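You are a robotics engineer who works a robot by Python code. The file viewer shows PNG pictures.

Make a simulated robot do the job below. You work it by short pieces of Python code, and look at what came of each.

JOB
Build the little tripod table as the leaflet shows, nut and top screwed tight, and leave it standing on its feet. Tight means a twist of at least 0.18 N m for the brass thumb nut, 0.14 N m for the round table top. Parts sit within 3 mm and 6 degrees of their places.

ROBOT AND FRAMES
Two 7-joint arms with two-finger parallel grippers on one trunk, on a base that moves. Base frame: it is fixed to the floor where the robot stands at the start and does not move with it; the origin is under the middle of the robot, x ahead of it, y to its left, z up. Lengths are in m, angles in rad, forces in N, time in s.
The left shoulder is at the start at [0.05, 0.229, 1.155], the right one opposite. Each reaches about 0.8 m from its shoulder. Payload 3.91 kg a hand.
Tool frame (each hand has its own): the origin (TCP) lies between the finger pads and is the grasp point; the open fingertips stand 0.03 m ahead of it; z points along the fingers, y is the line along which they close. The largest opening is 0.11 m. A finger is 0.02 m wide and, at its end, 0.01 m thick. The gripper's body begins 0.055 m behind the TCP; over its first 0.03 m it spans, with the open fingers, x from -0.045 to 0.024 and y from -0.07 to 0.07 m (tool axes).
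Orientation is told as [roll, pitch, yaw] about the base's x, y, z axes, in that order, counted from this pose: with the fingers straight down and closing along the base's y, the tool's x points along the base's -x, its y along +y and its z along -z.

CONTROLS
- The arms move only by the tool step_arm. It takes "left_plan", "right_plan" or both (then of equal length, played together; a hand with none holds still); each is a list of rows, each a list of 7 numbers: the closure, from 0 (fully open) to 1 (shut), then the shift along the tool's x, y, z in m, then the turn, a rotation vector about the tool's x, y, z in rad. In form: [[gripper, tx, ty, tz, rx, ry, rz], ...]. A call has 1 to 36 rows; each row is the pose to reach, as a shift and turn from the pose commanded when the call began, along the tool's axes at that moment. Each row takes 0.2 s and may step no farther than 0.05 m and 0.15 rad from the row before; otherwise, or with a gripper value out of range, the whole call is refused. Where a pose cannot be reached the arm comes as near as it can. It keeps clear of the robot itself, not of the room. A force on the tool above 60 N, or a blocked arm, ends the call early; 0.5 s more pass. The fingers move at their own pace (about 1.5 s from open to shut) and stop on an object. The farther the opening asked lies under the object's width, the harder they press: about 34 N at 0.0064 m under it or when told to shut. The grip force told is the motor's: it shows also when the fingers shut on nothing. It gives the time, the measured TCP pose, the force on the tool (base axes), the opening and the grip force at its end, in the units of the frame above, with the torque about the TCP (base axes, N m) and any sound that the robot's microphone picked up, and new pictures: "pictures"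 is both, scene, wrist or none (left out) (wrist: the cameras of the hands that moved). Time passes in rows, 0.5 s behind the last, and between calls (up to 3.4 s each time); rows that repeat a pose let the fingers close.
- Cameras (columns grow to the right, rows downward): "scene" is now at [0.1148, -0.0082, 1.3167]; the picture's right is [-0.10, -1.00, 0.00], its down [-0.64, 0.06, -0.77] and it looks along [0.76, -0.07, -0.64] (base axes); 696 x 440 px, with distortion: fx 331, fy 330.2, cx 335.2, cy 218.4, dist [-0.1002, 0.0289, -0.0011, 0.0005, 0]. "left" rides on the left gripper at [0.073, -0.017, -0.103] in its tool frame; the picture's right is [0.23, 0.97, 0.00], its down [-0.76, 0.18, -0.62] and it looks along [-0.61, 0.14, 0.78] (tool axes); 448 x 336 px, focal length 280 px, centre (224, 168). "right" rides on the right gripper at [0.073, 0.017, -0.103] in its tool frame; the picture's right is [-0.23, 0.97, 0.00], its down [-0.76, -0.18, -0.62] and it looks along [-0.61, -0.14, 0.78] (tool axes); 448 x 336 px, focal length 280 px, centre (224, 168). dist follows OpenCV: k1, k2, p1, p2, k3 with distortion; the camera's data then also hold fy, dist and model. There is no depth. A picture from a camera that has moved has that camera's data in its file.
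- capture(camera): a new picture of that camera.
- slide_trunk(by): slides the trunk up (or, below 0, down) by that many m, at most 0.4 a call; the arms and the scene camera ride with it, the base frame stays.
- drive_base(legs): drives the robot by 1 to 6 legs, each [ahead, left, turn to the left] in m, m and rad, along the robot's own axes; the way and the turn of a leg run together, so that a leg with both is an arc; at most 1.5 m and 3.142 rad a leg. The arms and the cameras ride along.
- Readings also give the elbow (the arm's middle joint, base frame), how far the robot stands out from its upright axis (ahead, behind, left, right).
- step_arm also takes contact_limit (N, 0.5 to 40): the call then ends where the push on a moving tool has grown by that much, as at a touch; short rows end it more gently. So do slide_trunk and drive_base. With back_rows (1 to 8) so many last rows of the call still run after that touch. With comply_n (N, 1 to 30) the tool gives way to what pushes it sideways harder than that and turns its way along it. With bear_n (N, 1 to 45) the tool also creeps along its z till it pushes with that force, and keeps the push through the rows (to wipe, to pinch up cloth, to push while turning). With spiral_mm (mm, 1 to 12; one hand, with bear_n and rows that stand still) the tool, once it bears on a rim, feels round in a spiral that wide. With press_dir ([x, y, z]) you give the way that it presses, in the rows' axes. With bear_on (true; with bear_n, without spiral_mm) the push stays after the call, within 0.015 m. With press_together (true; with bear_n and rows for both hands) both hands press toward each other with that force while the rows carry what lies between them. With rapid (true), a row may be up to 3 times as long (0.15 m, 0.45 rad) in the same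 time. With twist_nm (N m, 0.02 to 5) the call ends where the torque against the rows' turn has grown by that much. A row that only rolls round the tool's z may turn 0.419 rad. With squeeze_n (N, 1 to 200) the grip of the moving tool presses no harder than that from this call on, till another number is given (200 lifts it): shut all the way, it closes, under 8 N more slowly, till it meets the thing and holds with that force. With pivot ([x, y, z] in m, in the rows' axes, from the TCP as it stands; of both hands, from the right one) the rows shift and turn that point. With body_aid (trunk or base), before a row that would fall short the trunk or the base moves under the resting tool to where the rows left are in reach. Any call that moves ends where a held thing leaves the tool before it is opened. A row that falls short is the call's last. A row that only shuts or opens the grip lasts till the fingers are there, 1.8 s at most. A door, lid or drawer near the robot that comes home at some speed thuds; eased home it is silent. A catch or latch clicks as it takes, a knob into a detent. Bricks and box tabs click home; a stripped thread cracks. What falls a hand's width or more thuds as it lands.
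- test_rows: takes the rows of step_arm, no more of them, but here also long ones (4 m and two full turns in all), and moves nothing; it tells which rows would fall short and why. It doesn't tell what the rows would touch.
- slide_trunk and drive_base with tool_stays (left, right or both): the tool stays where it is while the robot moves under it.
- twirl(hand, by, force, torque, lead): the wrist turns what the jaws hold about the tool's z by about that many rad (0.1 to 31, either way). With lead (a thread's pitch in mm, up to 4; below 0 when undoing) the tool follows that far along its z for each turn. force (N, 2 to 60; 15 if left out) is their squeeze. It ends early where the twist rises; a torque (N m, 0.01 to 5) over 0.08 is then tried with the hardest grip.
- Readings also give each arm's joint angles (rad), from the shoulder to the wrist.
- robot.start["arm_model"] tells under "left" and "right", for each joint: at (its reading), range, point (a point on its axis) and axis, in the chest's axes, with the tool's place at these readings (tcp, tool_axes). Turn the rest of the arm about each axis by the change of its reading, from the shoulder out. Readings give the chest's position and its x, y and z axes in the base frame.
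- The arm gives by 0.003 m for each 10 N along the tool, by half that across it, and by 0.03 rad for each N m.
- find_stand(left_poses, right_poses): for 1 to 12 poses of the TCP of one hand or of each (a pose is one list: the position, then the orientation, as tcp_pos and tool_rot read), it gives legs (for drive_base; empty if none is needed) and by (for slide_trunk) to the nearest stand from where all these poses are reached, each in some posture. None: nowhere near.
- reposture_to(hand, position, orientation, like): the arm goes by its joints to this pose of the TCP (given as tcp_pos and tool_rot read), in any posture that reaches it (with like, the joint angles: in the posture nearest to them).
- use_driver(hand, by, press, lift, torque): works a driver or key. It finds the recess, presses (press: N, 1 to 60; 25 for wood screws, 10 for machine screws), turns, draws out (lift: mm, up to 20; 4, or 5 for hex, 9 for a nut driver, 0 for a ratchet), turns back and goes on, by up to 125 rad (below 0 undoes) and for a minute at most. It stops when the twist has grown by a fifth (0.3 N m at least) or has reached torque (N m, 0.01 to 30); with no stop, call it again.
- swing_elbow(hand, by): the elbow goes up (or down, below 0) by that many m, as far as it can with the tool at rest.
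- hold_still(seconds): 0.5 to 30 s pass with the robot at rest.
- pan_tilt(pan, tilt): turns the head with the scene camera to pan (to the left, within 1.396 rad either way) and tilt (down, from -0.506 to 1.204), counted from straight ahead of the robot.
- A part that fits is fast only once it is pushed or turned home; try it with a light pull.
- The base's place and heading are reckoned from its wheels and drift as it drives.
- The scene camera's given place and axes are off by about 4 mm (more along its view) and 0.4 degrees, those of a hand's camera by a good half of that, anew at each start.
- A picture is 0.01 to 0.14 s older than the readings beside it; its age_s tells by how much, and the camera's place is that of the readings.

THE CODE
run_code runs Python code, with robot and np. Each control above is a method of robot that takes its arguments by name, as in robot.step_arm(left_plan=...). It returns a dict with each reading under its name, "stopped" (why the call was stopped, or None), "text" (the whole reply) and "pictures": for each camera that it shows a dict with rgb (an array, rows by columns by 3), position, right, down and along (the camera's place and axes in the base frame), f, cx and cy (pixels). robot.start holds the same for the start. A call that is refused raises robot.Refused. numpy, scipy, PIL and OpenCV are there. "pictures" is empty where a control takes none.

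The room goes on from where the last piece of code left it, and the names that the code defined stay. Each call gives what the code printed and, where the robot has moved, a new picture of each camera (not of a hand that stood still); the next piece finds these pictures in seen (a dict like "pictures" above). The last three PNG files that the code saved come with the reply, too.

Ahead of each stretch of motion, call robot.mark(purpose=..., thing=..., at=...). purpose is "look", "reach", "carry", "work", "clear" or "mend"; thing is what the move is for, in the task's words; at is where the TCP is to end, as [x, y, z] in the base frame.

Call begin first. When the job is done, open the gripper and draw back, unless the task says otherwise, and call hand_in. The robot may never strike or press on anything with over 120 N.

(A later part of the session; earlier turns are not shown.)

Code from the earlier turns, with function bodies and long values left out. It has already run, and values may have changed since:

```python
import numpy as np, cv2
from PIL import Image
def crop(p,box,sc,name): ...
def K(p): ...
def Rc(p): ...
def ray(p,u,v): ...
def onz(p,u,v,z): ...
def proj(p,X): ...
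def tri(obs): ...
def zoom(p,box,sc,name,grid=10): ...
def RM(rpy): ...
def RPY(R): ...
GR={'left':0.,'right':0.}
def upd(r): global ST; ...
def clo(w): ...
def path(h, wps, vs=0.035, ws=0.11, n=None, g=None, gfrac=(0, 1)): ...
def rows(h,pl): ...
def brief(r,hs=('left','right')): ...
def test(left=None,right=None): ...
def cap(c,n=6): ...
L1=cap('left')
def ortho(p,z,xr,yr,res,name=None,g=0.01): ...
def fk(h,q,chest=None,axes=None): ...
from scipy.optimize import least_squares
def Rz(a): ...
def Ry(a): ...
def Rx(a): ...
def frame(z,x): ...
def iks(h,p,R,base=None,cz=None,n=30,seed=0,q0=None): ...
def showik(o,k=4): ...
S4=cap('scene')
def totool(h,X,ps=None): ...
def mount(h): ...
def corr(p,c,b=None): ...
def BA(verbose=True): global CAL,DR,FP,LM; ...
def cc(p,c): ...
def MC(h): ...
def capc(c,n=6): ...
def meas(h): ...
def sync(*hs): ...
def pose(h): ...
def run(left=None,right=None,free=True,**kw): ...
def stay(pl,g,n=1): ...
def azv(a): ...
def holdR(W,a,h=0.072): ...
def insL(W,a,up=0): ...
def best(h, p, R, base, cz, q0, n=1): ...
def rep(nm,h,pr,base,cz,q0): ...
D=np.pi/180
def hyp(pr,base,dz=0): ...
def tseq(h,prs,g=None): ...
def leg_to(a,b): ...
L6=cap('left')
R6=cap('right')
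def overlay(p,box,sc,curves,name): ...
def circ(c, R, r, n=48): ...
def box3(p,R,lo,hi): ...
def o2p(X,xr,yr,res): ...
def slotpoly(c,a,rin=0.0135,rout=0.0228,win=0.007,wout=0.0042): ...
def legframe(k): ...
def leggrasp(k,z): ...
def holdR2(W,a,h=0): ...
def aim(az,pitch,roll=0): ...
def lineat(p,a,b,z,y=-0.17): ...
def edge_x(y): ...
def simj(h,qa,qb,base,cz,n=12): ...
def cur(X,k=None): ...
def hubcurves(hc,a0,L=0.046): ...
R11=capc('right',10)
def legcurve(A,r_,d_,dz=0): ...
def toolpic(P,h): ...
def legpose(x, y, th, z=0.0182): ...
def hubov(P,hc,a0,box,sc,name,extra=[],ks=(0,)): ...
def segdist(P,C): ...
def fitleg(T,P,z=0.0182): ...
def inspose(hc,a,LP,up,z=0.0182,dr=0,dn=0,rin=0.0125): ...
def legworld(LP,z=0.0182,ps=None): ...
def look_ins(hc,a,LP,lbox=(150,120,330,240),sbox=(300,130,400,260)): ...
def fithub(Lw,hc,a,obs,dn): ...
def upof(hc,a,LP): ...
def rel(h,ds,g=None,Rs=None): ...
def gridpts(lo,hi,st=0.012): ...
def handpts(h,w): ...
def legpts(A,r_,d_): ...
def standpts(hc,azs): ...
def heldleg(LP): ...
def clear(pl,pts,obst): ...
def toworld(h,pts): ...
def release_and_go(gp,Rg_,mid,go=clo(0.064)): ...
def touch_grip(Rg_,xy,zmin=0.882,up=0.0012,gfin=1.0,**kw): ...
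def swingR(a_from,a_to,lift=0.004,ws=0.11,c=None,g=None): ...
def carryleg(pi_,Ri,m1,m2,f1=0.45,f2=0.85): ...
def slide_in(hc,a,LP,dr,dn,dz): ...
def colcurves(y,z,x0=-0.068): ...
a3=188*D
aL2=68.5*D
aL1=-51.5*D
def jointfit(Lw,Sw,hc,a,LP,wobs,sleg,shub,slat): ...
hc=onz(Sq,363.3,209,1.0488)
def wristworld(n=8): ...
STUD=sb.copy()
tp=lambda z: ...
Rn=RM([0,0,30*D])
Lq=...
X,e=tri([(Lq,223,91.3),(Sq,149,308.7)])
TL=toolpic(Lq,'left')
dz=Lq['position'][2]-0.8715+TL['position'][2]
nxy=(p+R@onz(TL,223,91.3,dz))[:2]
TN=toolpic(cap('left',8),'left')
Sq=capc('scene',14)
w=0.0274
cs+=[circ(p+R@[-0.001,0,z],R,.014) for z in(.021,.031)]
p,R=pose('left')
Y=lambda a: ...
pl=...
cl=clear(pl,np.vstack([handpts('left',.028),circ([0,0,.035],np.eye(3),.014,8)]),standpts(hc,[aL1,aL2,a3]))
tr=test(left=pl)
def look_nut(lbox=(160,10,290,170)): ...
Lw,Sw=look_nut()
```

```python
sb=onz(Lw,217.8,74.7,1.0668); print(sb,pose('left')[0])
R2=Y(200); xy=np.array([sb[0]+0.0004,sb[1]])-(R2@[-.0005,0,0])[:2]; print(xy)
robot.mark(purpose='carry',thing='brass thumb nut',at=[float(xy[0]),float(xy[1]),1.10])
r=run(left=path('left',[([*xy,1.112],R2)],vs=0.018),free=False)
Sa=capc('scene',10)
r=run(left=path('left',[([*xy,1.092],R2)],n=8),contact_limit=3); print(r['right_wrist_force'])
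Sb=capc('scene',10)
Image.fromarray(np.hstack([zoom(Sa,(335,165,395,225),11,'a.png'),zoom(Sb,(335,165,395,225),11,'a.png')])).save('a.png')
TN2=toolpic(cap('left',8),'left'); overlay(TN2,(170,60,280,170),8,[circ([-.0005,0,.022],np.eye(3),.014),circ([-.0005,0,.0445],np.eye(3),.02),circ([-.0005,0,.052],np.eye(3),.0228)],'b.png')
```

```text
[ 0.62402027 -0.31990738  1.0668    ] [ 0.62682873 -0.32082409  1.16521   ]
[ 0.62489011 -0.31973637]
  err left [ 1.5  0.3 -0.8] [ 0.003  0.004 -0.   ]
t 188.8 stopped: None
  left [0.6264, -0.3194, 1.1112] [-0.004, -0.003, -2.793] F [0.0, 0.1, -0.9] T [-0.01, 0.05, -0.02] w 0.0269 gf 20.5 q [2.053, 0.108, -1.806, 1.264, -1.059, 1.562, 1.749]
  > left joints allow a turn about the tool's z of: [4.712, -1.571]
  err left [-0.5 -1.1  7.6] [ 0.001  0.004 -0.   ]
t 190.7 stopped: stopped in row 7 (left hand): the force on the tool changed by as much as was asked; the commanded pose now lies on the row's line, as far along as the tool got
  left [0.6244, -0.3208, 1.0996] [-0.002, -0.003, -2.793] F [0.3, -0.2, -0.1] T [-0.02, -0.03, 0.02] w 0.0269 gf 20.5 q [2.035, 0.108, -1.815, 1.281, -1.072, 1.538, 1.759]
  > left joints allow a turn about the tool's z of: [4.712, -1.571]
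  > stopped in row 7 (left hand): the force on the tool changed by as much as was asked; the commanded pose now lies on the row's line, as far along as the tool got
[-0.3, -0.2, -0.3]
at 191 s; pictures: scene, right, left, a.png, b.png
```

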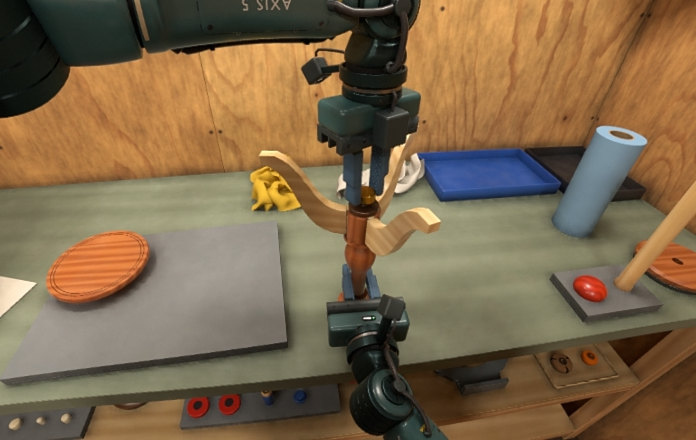

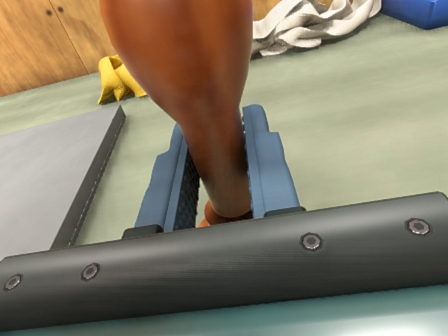

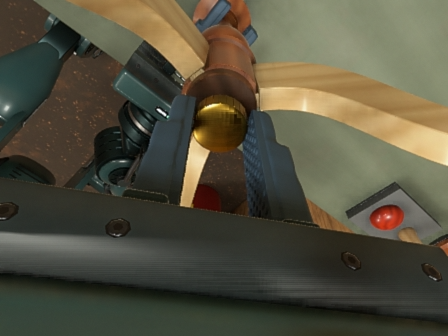

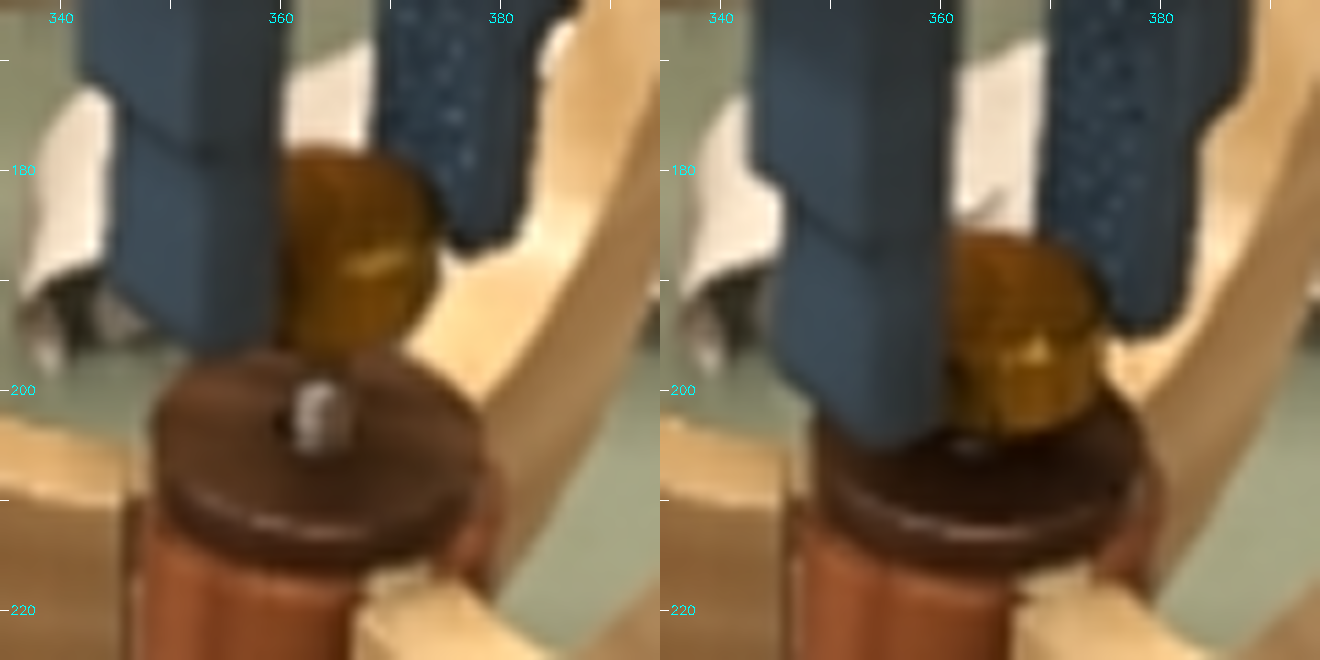

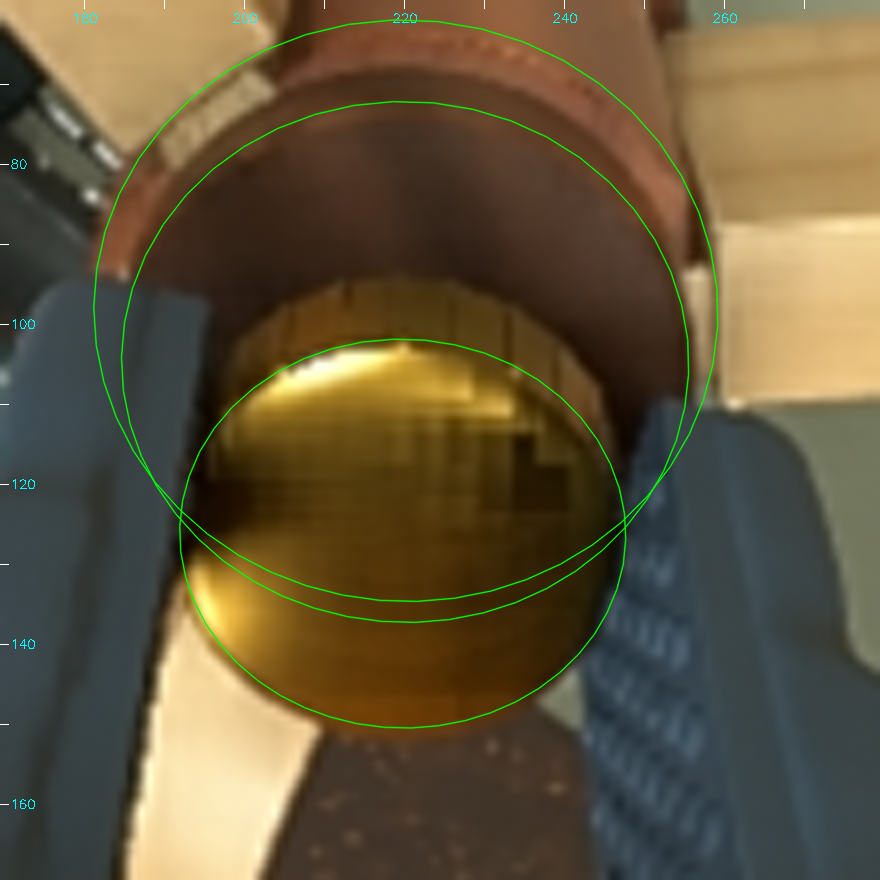

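```python
def roll(h,total,step=0.3,g=None,**kw):
    n=int(np.ceil(abs(total)/step)); g=GR[h] if g is None else g
    r=upd(robot.step_arm(**{h+'_plan':[[g,0,0,0,0,0,float(total*(i+1)/n)] for i in range(n)]},**kw)); GR[h]=g; sync(h); brief(r,[h]); return r
robot.mark(purpose='work',thing='brass thumb nut',at=[0.6245,-0.32,1.092])
r=roll('left',4.45,bear_n=4,twist_nm=0.12); print(r['right_wrist_force'],r['right_ft_torque'])
Sc=capc('scene',10)
Image.fromarray(np.hstack([zoom(Sb,(335,165,395,225),11,'a.png'),zoom(Sc,(335,165,395,225),11,'a.png')])).save('a.png')
TN3=toolpic(cap('left',8),'left'); overlay(TN3,(170,60,280,170),8,[circ([-.0005,0,.022],np.eye(3),.014),circ([-.0005,0,.043],np.eye(3),.02),circ([-.0005,0,.0505],np.eye(3),.0228)],'b.png')
```

```text
t 194.2 stopped: None
  left [0.625, -0.3204, 1.0997] [-0.002, 0.002, -0.965] F [-1.5, -0.6, 2.7] T [0.04, 0.05, 0.05] w 0.0269 gf 20.1 q [1.778, 0.124, -1.433, 1.283, -1.412, 1.785, -2.611]
  > left joints allow a turn about the tool's z of: [0.349, -6.109]
[0.7, 1.0, 0.0] [-0.06, 0.08, -0.01]
at 194 s; pictures: scene, right, left, a.png, b.png
```

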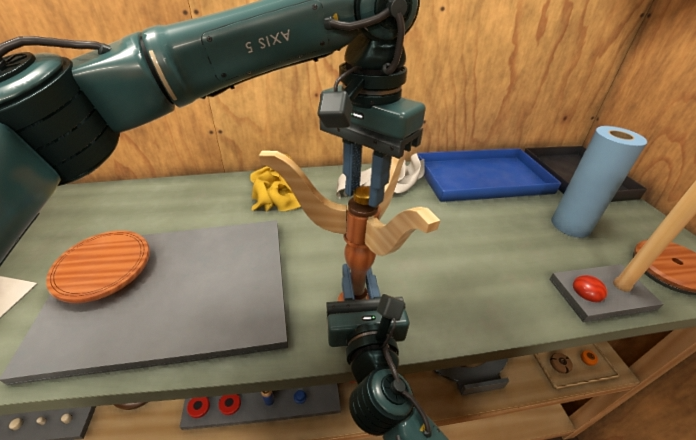

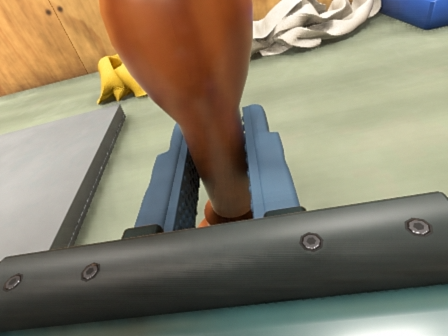

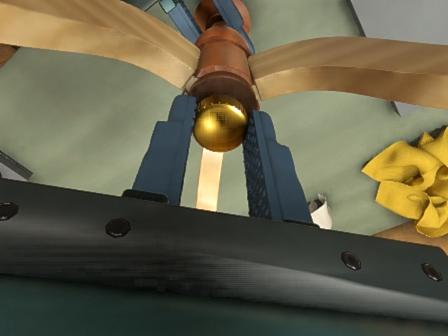

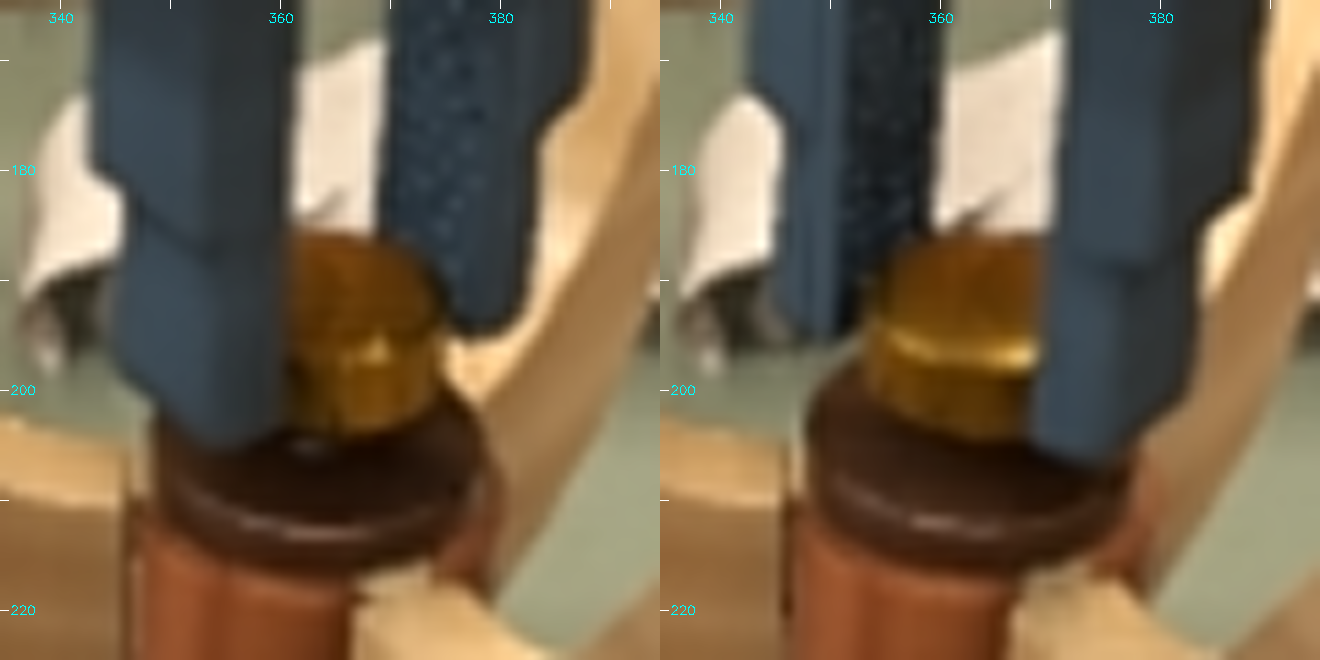

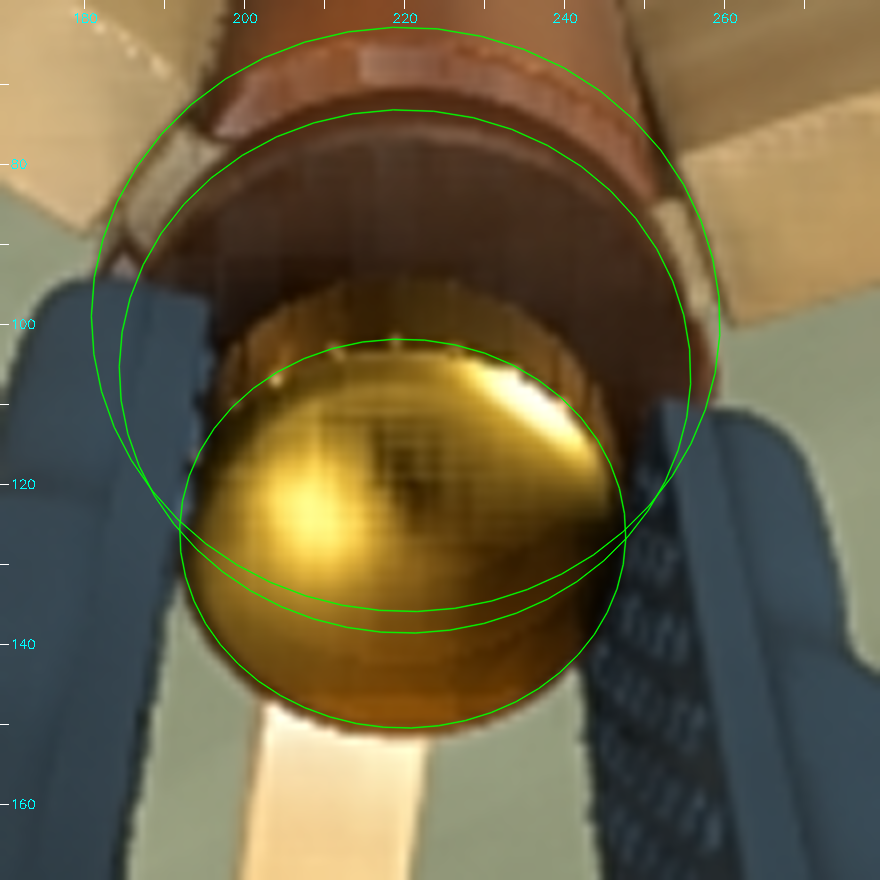

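```python
r=run(left=rel('left',[[0,0,0.001*i] for i in(1,2,3,3,3)]),free=False); print(r['right_wrist_force'])
Sd=capc('scene',10)
Image.fromarray(np.hstack([zoom(Sc,(335,165,395,225),11,'a.png'),zoom(Sd,(335,165,395,225),11,'a.png')])).save('a.png')
```

```text
err left [-0.1  0.1 -3. ] [0.002 0.001 0.005]
t 195.3 stopped: None
  left [0.6249, -0.3203, 1.0997] [-0.002, 0.004, -0.96] F [-0.9, -0.6, -4.1] T [0.01, -0.03, -0.03] w 0.0269 gf 20.6 q [1.78, 0.126, -1.435, 1.286, -1.41, 1.785, -2.604]
  > left joints allow a turn about the tool's z of: [0.349, -6.109]
[0.0, 0.6, 0.4]
at 195 s; pictures: scene, right, a.png
```

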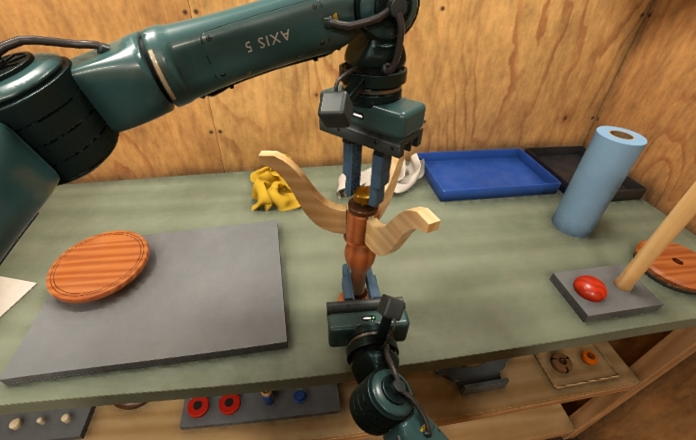

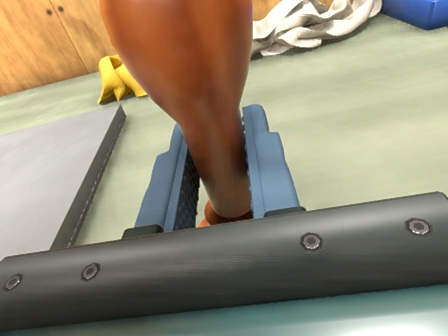

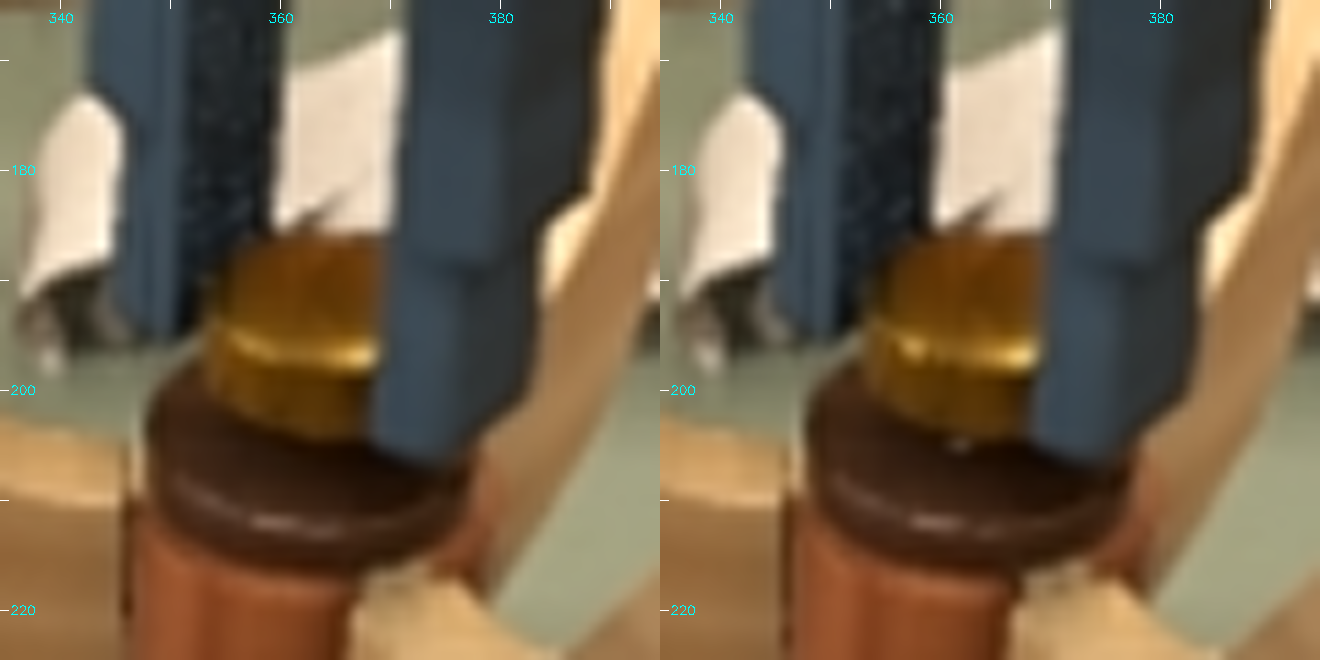

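```python
go=clo(0.036); n=14
plan=[[go,0,0,0.001,0,0,0],[go,0,0,0.0025,0,0,0]]+[[go,0,0,0.0025,0,0,float(-5.6*(i+1)/n)] for i in range(n)]
robot.mark(purpose='work',thing='brass thumb nut',at=[0.6245,-0.32,1.092])
r=upd(robot.step_arm(left_plan=plan)); GR['left']=go; sync('left'); brief(r,['left'])
TN4=toolpic(cap('left',8),'left'); Sd=capc('scene',10)
r=upd(robot.twirl(hand='left',by=11.2,force=15,torque=0.25,lead=1.25)); sync('left'); brief(r,['left']); print(r['right_wrist_force'])
TN5=toolpic(cap('left',8),'left'); Se=capc('scene',10)
Image.fromarray(np.hstack([zoom(Sd,(335,165,395,225),11,'a.png'),zoom(Se,(335,165,395,225),11,'a.png')])).save('a.png')
Image.fromarray(np.hstack([zoom(TN4,(175,60,270,165),7,'b.png'),zoom(TN5,(175,60,270,165),7,'b.png')])).save('b.png')
```

```text
t 199.2 stopped: None
  left [0.6237, -0.3202, 1.0973] [0.001, 0.002, -1.639] F [-0.1, -0.3, 0.3] T [-0.01, 0.0, 0.0] w 0.0363 gf 0.1 q [2.075, 0.098, -1.88, 1.286, -1.018, 1.496, 2.894]
  > left joints allow a turn about the tool's z of: [5.934, -0.524]
t 228.9 stopped: None
  left [0.6254, -0.3212, 1.0946] [0.004, -0.008, -0.277] F [-1.4, 0.3, 0.2] T [0.02, 0.01, 0.01] w 0.0422 gf 0.0 q [1.747, 0.122, -1.4, 1.299, -1.457, 1.803, -1.913]
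  > fingers rolled: 11.205
  > strokes: 4
[0.4, -0.4, 0.7]
at 229 s; pictures: scene, right, left, a.png, b.png
```

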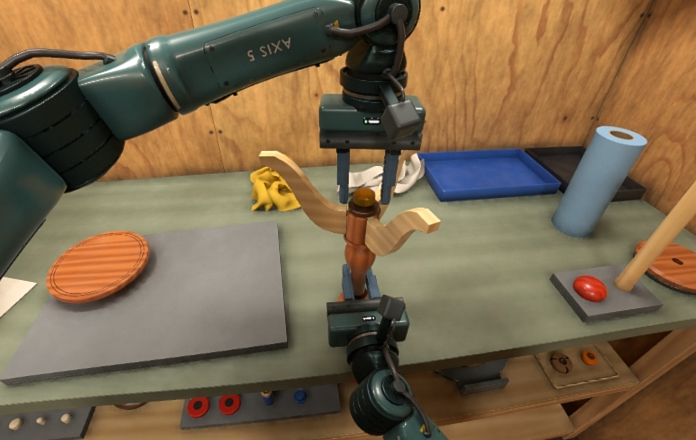

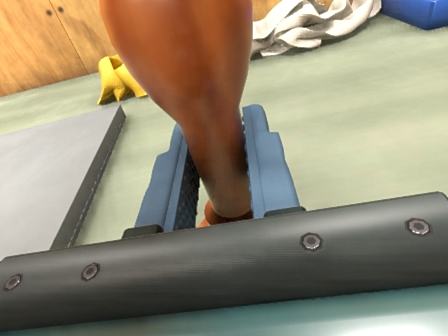

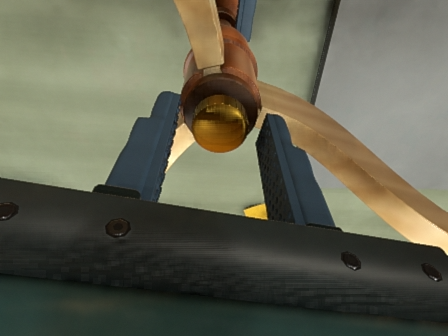

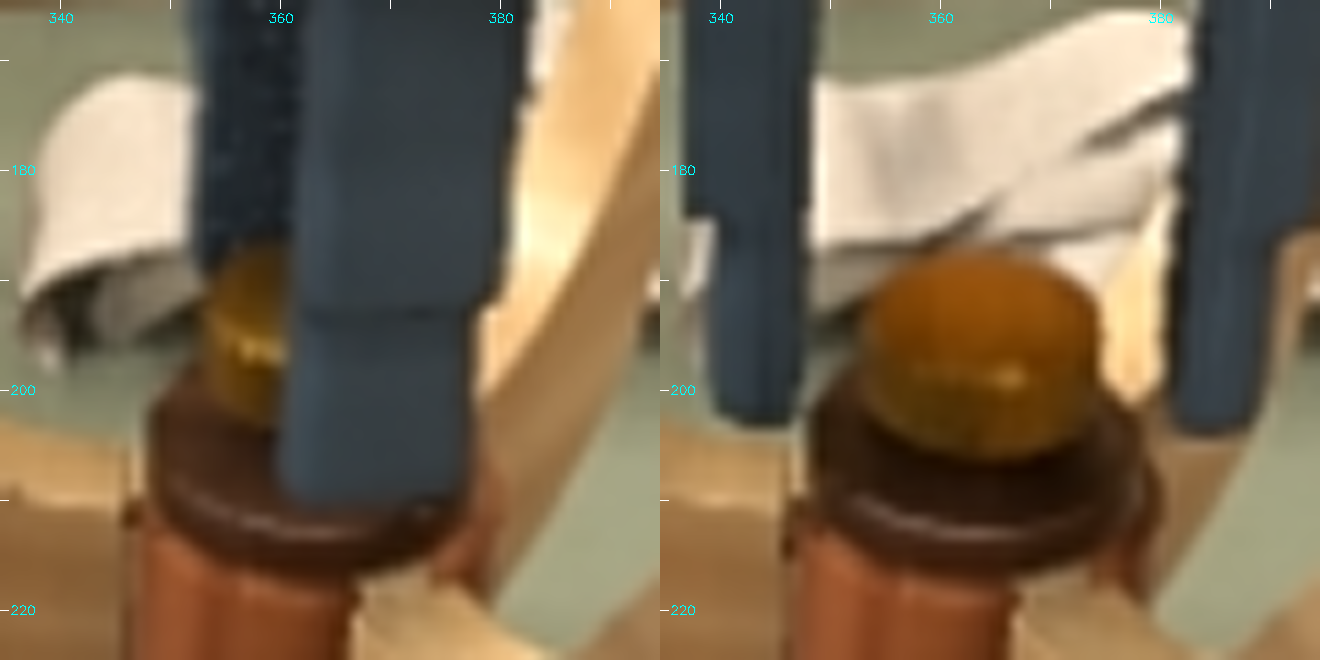

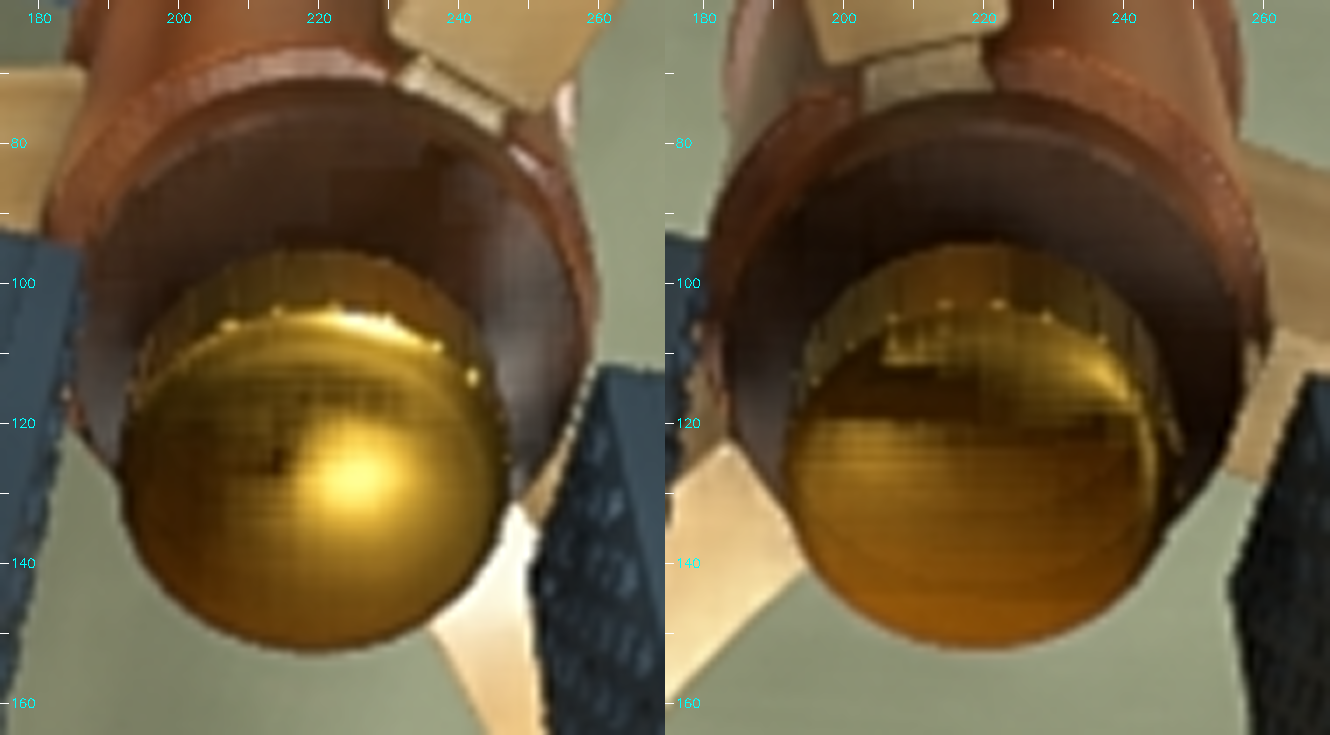

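```python
robot.mark(purpose='work',thing='brass thumb nut',at=[0.6245,-0.32,1.09])
r=upd(robot.twirl(hand='left',by=31,force=15,torque=0.27,lead=1.5)); sync('left'); brief(r)
TN6=toolpic(cap('left',8),'left'); Sf=capc('scene',10)
Image.fromarray(np.hstack([zoom(Se,(335,165,395,225),11,'a.png'),zoom(Sf,(335,165,395,225),11,'a.png')])).save('a.png')
Image.fromarray(np.hstack([zoom(TN5,(175,60,270,165),7,'b.png'),zoom(TN6,(175,60,270,165),7,'b.png')])).save('b.png')
```

```text
t 271.6 stopped: the twist at the wrist rose to the torque asked for
  left [0.6242, -0.3204, 1.0941] [-0.006, -0.007, -0.306] F [1.1, -0.6, 0.2] T [-0.03, 0.01, 0.02] w 0.0431 gf 0.0 q [1.726, 0.126, -1.374, 1.307, -1.482, 1.812, -1.936]
  right [0.6217, -0.3211, 0.908] [-2.895, 1.567, 0.082] F [0.0, 0.1, -1.2] T [-0.08, -0.02, -0.03] w 0.0243 gf 33.7 q [0.059, 0.131, -0.775, 1.888, -1.114, -0.714, -1.981]
  > fingers rolled: 9.425
  > strokes: 5
  > stopped: the twist at the wrist rose to the torque asked for
at 272 s; pictures: scene, right, a.png, b.png
```

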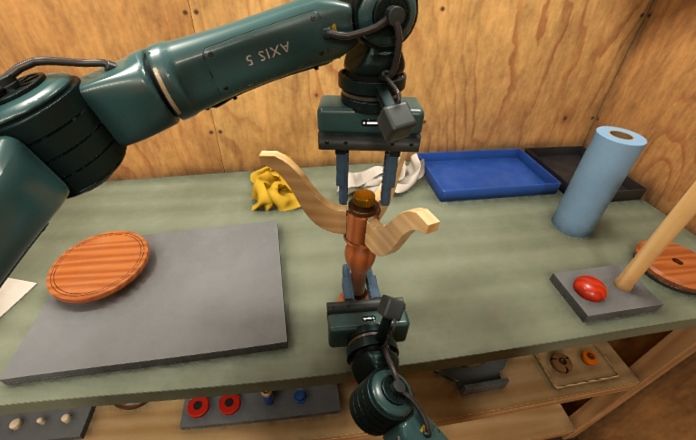

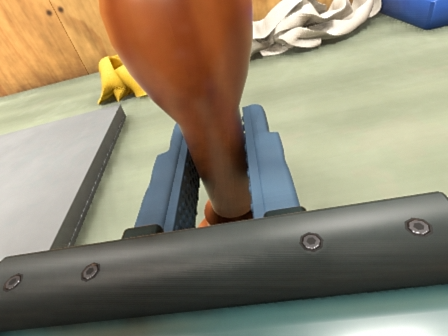

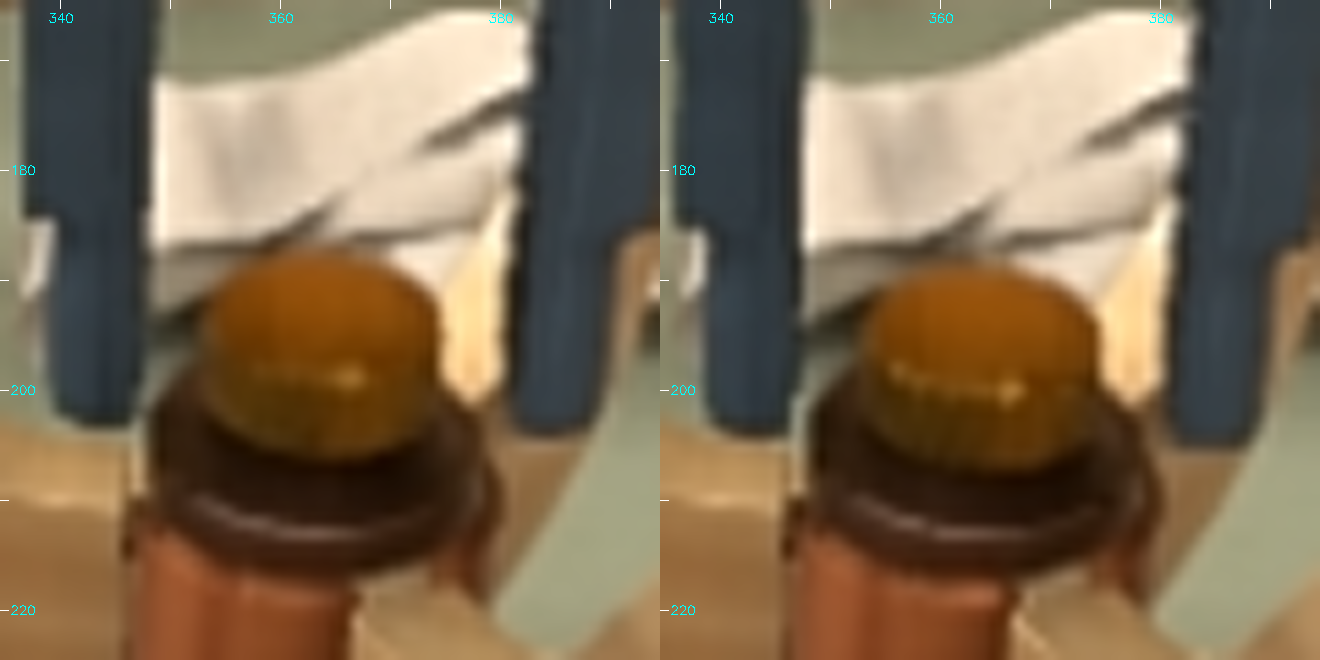

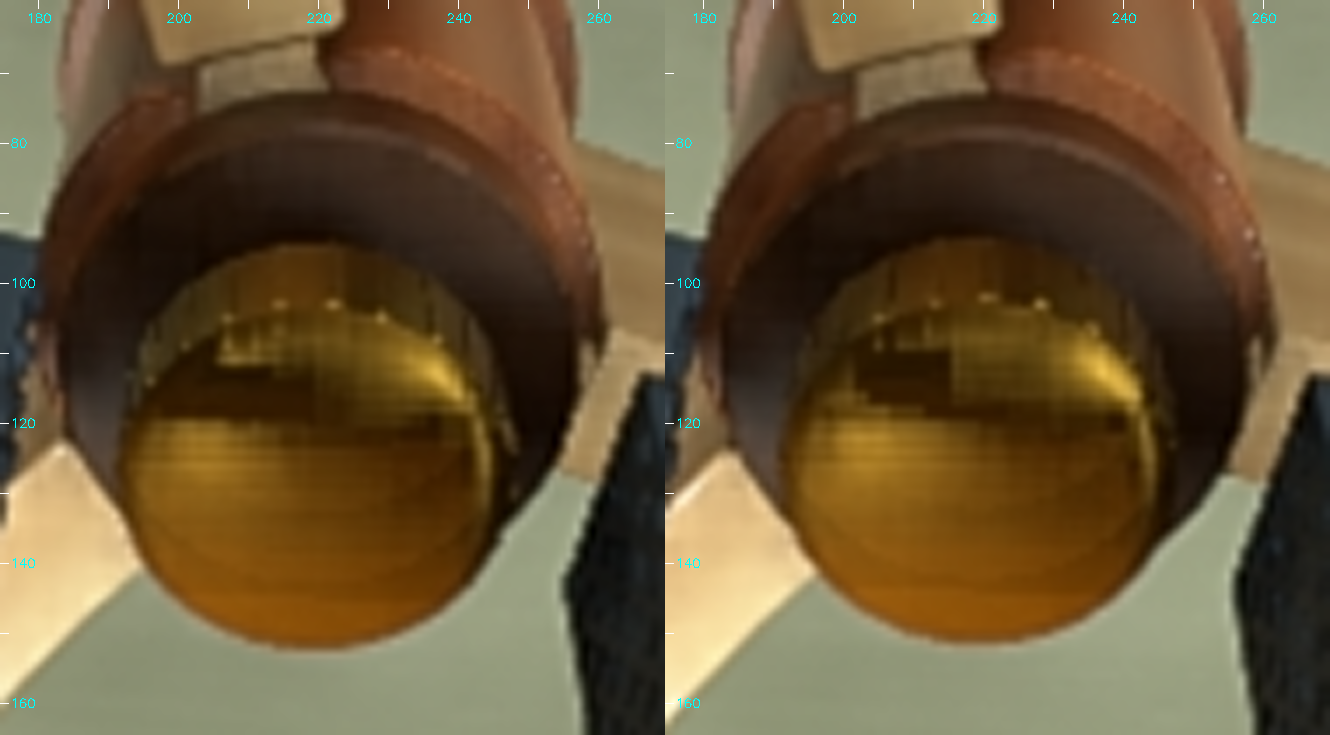

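```python
Sg=capc('scene',12); tc=cur(LM['top']) if 'top' in LM else None
def fitcircle(obs,z0,c0):
    def f(x):
        o=[]
        for P,uvs in obs:
            for uv in uvs: X=onz(P,*uv,x[2]); o.append(np.linalg.norm(X[:2]-x[:2])-x[3])
        return np.array(o)*1000
    so=least_squares(f,[*c0,z0,.075],x_scale=.001); print(so.x.round(4),so.fun.round(1)); return so.x
zoom(Sg,(35,220,165,315),9,'a.png')
c0=np.array([0.784,0.1255,0.889]); I3=np.eye(3)
overlay(R11,(285,0,448,40),8,[circ(c0-[0,0,.013],I3,.086,200),(circ([c0[0],c0[1],.858],I3,.04,200),(255,0,255)),(circ([c0[0],c0[1],.858],I3,.05,200),(0,255,255))],'b.png')
r6c=corr(R6,CAL['right'],DR[3]); r6c=corr(r6c,np.zeros(6),None); c00=np.array([0.7816,0.1326,0.889])
overlay(Sg,(35,220,165,315),9,[circ(c0,I3,.085,100),circ(c0-[0,0,.012],I3,.088,100)],'c.png')
print(onz(R11,347,11,.858),R11['position'])
```

```text
[0.7813392  0.09471048 0.858     ] [ 0.65386108 -0.42922803  0.98019626]
at 272 s; pictures: a.png, b.png, c.png
```

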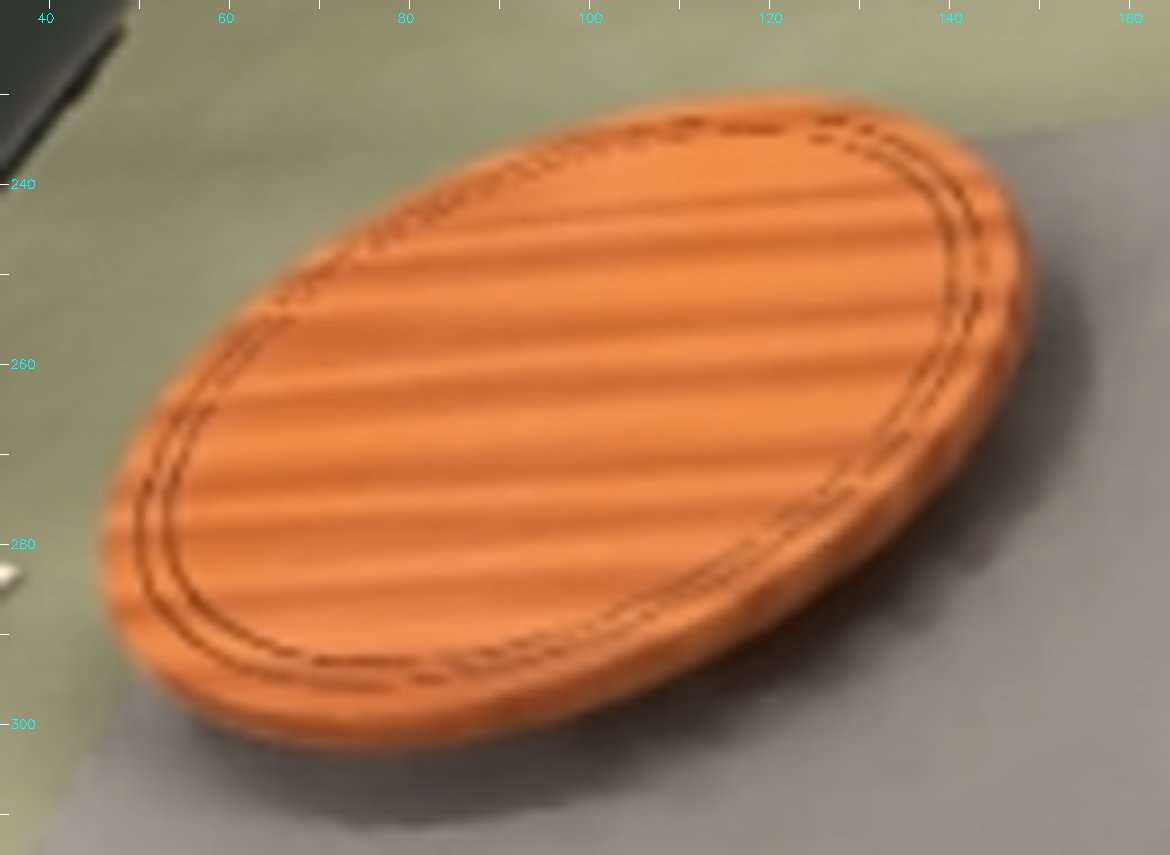

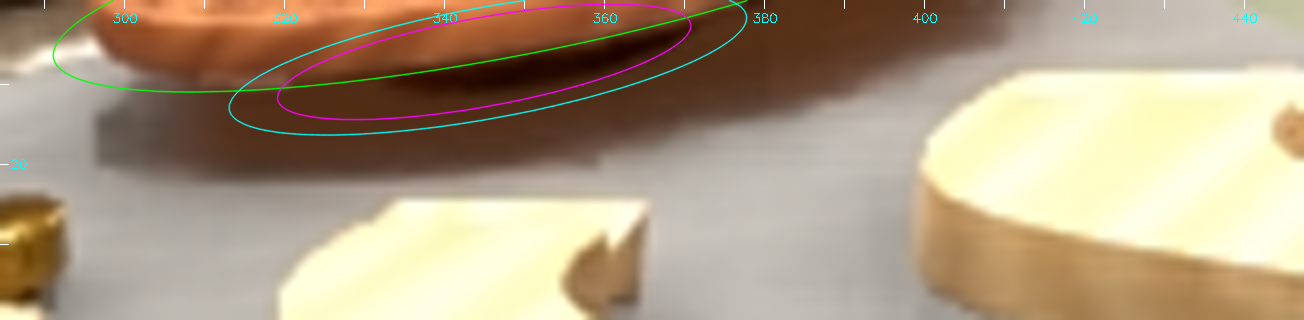

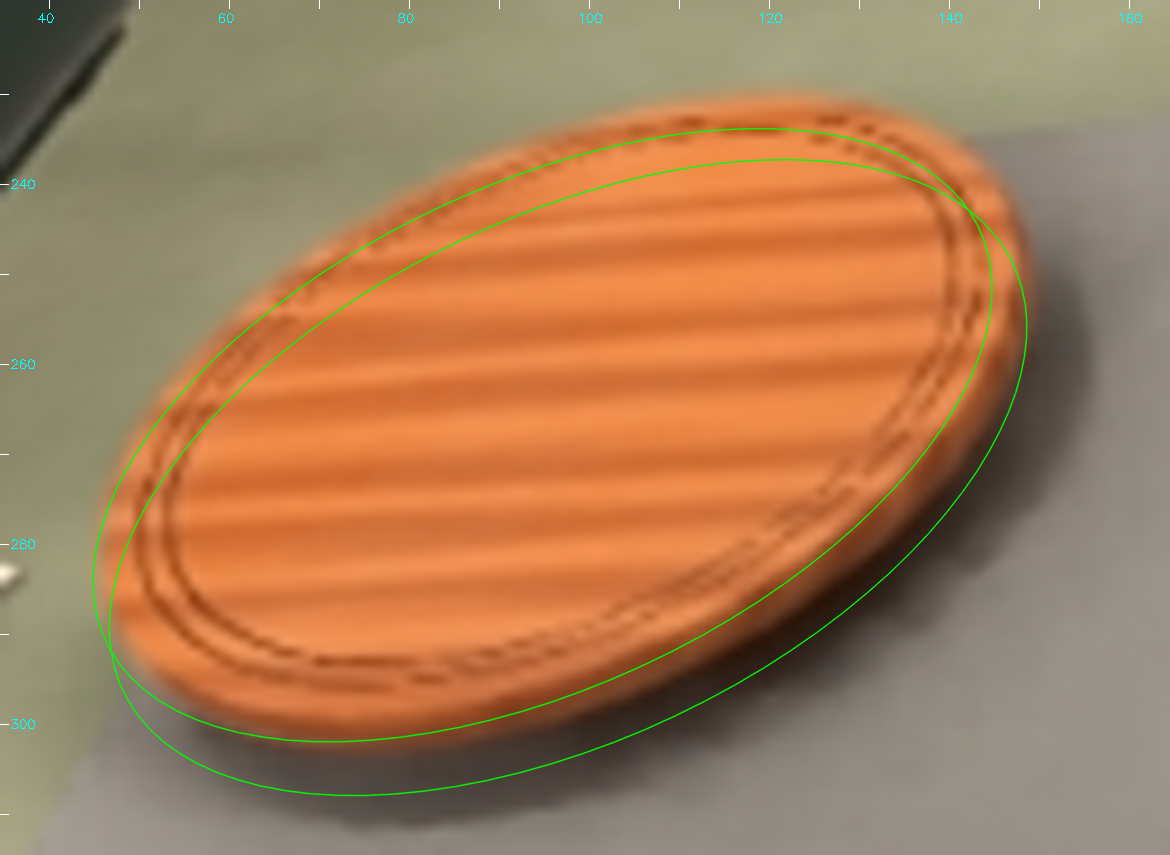

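```python
def tocur(P,c,k):
    q=corr(P,CAL[c],DR[k]); Z=Rz(-DR[-1][2]); q.update(position=cur(q['position']),right=Z@q['right'],down=Z@q['down'],along=Z@q['along']); return q
l6c=tocur(L6,'left',3); l1c=tocur(L1,'left',0); r6c=tocur(R6,'right',3); s4c=tocur(S4,'scene',1)
x=fitcircle([(Sg,[(50,277),(57,290.5),(75,295.7),(100,291.5),(126,276),(143.3,254),(140,238.5),(128,233),(110,233),(66,254)]),(l6c,[(346,88),(372,31),(400,15.3),(425,11.7),(384,121),(360,114.5)]),(l1c,[(114,164),(150,137.5),(200,174),(125,145.5)]),(s4c,[(348.7,268),(427.3,272),(380,294)])],.889,(.79,.12))
TC=x[:3].copy()
cs=[circ(TC,I3,x[3],100),(circ(TC-[0,0,.003],I3,.0865,100),(255,0,255)),(circ(TC-[0,0,.012],I3,.0865,100),(0,255,255))]
overlay(Sg,(35,220,165,315),9,cs,'a.png')
overlay(R11,(285,0,448,40),8,cs+[(circ([TC[0],TC[1],.858],I3,.033,200),(255,0,0))],'b.png')
overlay(r6c,(235,50,310,110),14,cs,'c.png')
```

```text
[0.7936 0.1253 0.8873 0.081 ] [ 0.5 -1.5 -0.7  0.7 -1.8  0.2  1.2  1.1  1.2 -1.4 -0.9  4.4  2.  -0.5
 -0.4 -0.9 -1.3 -1.1  1.  -2.1 -0.2 -0.5  1.1]
at 272 s; pictures: a.png, b.png, c.png
```

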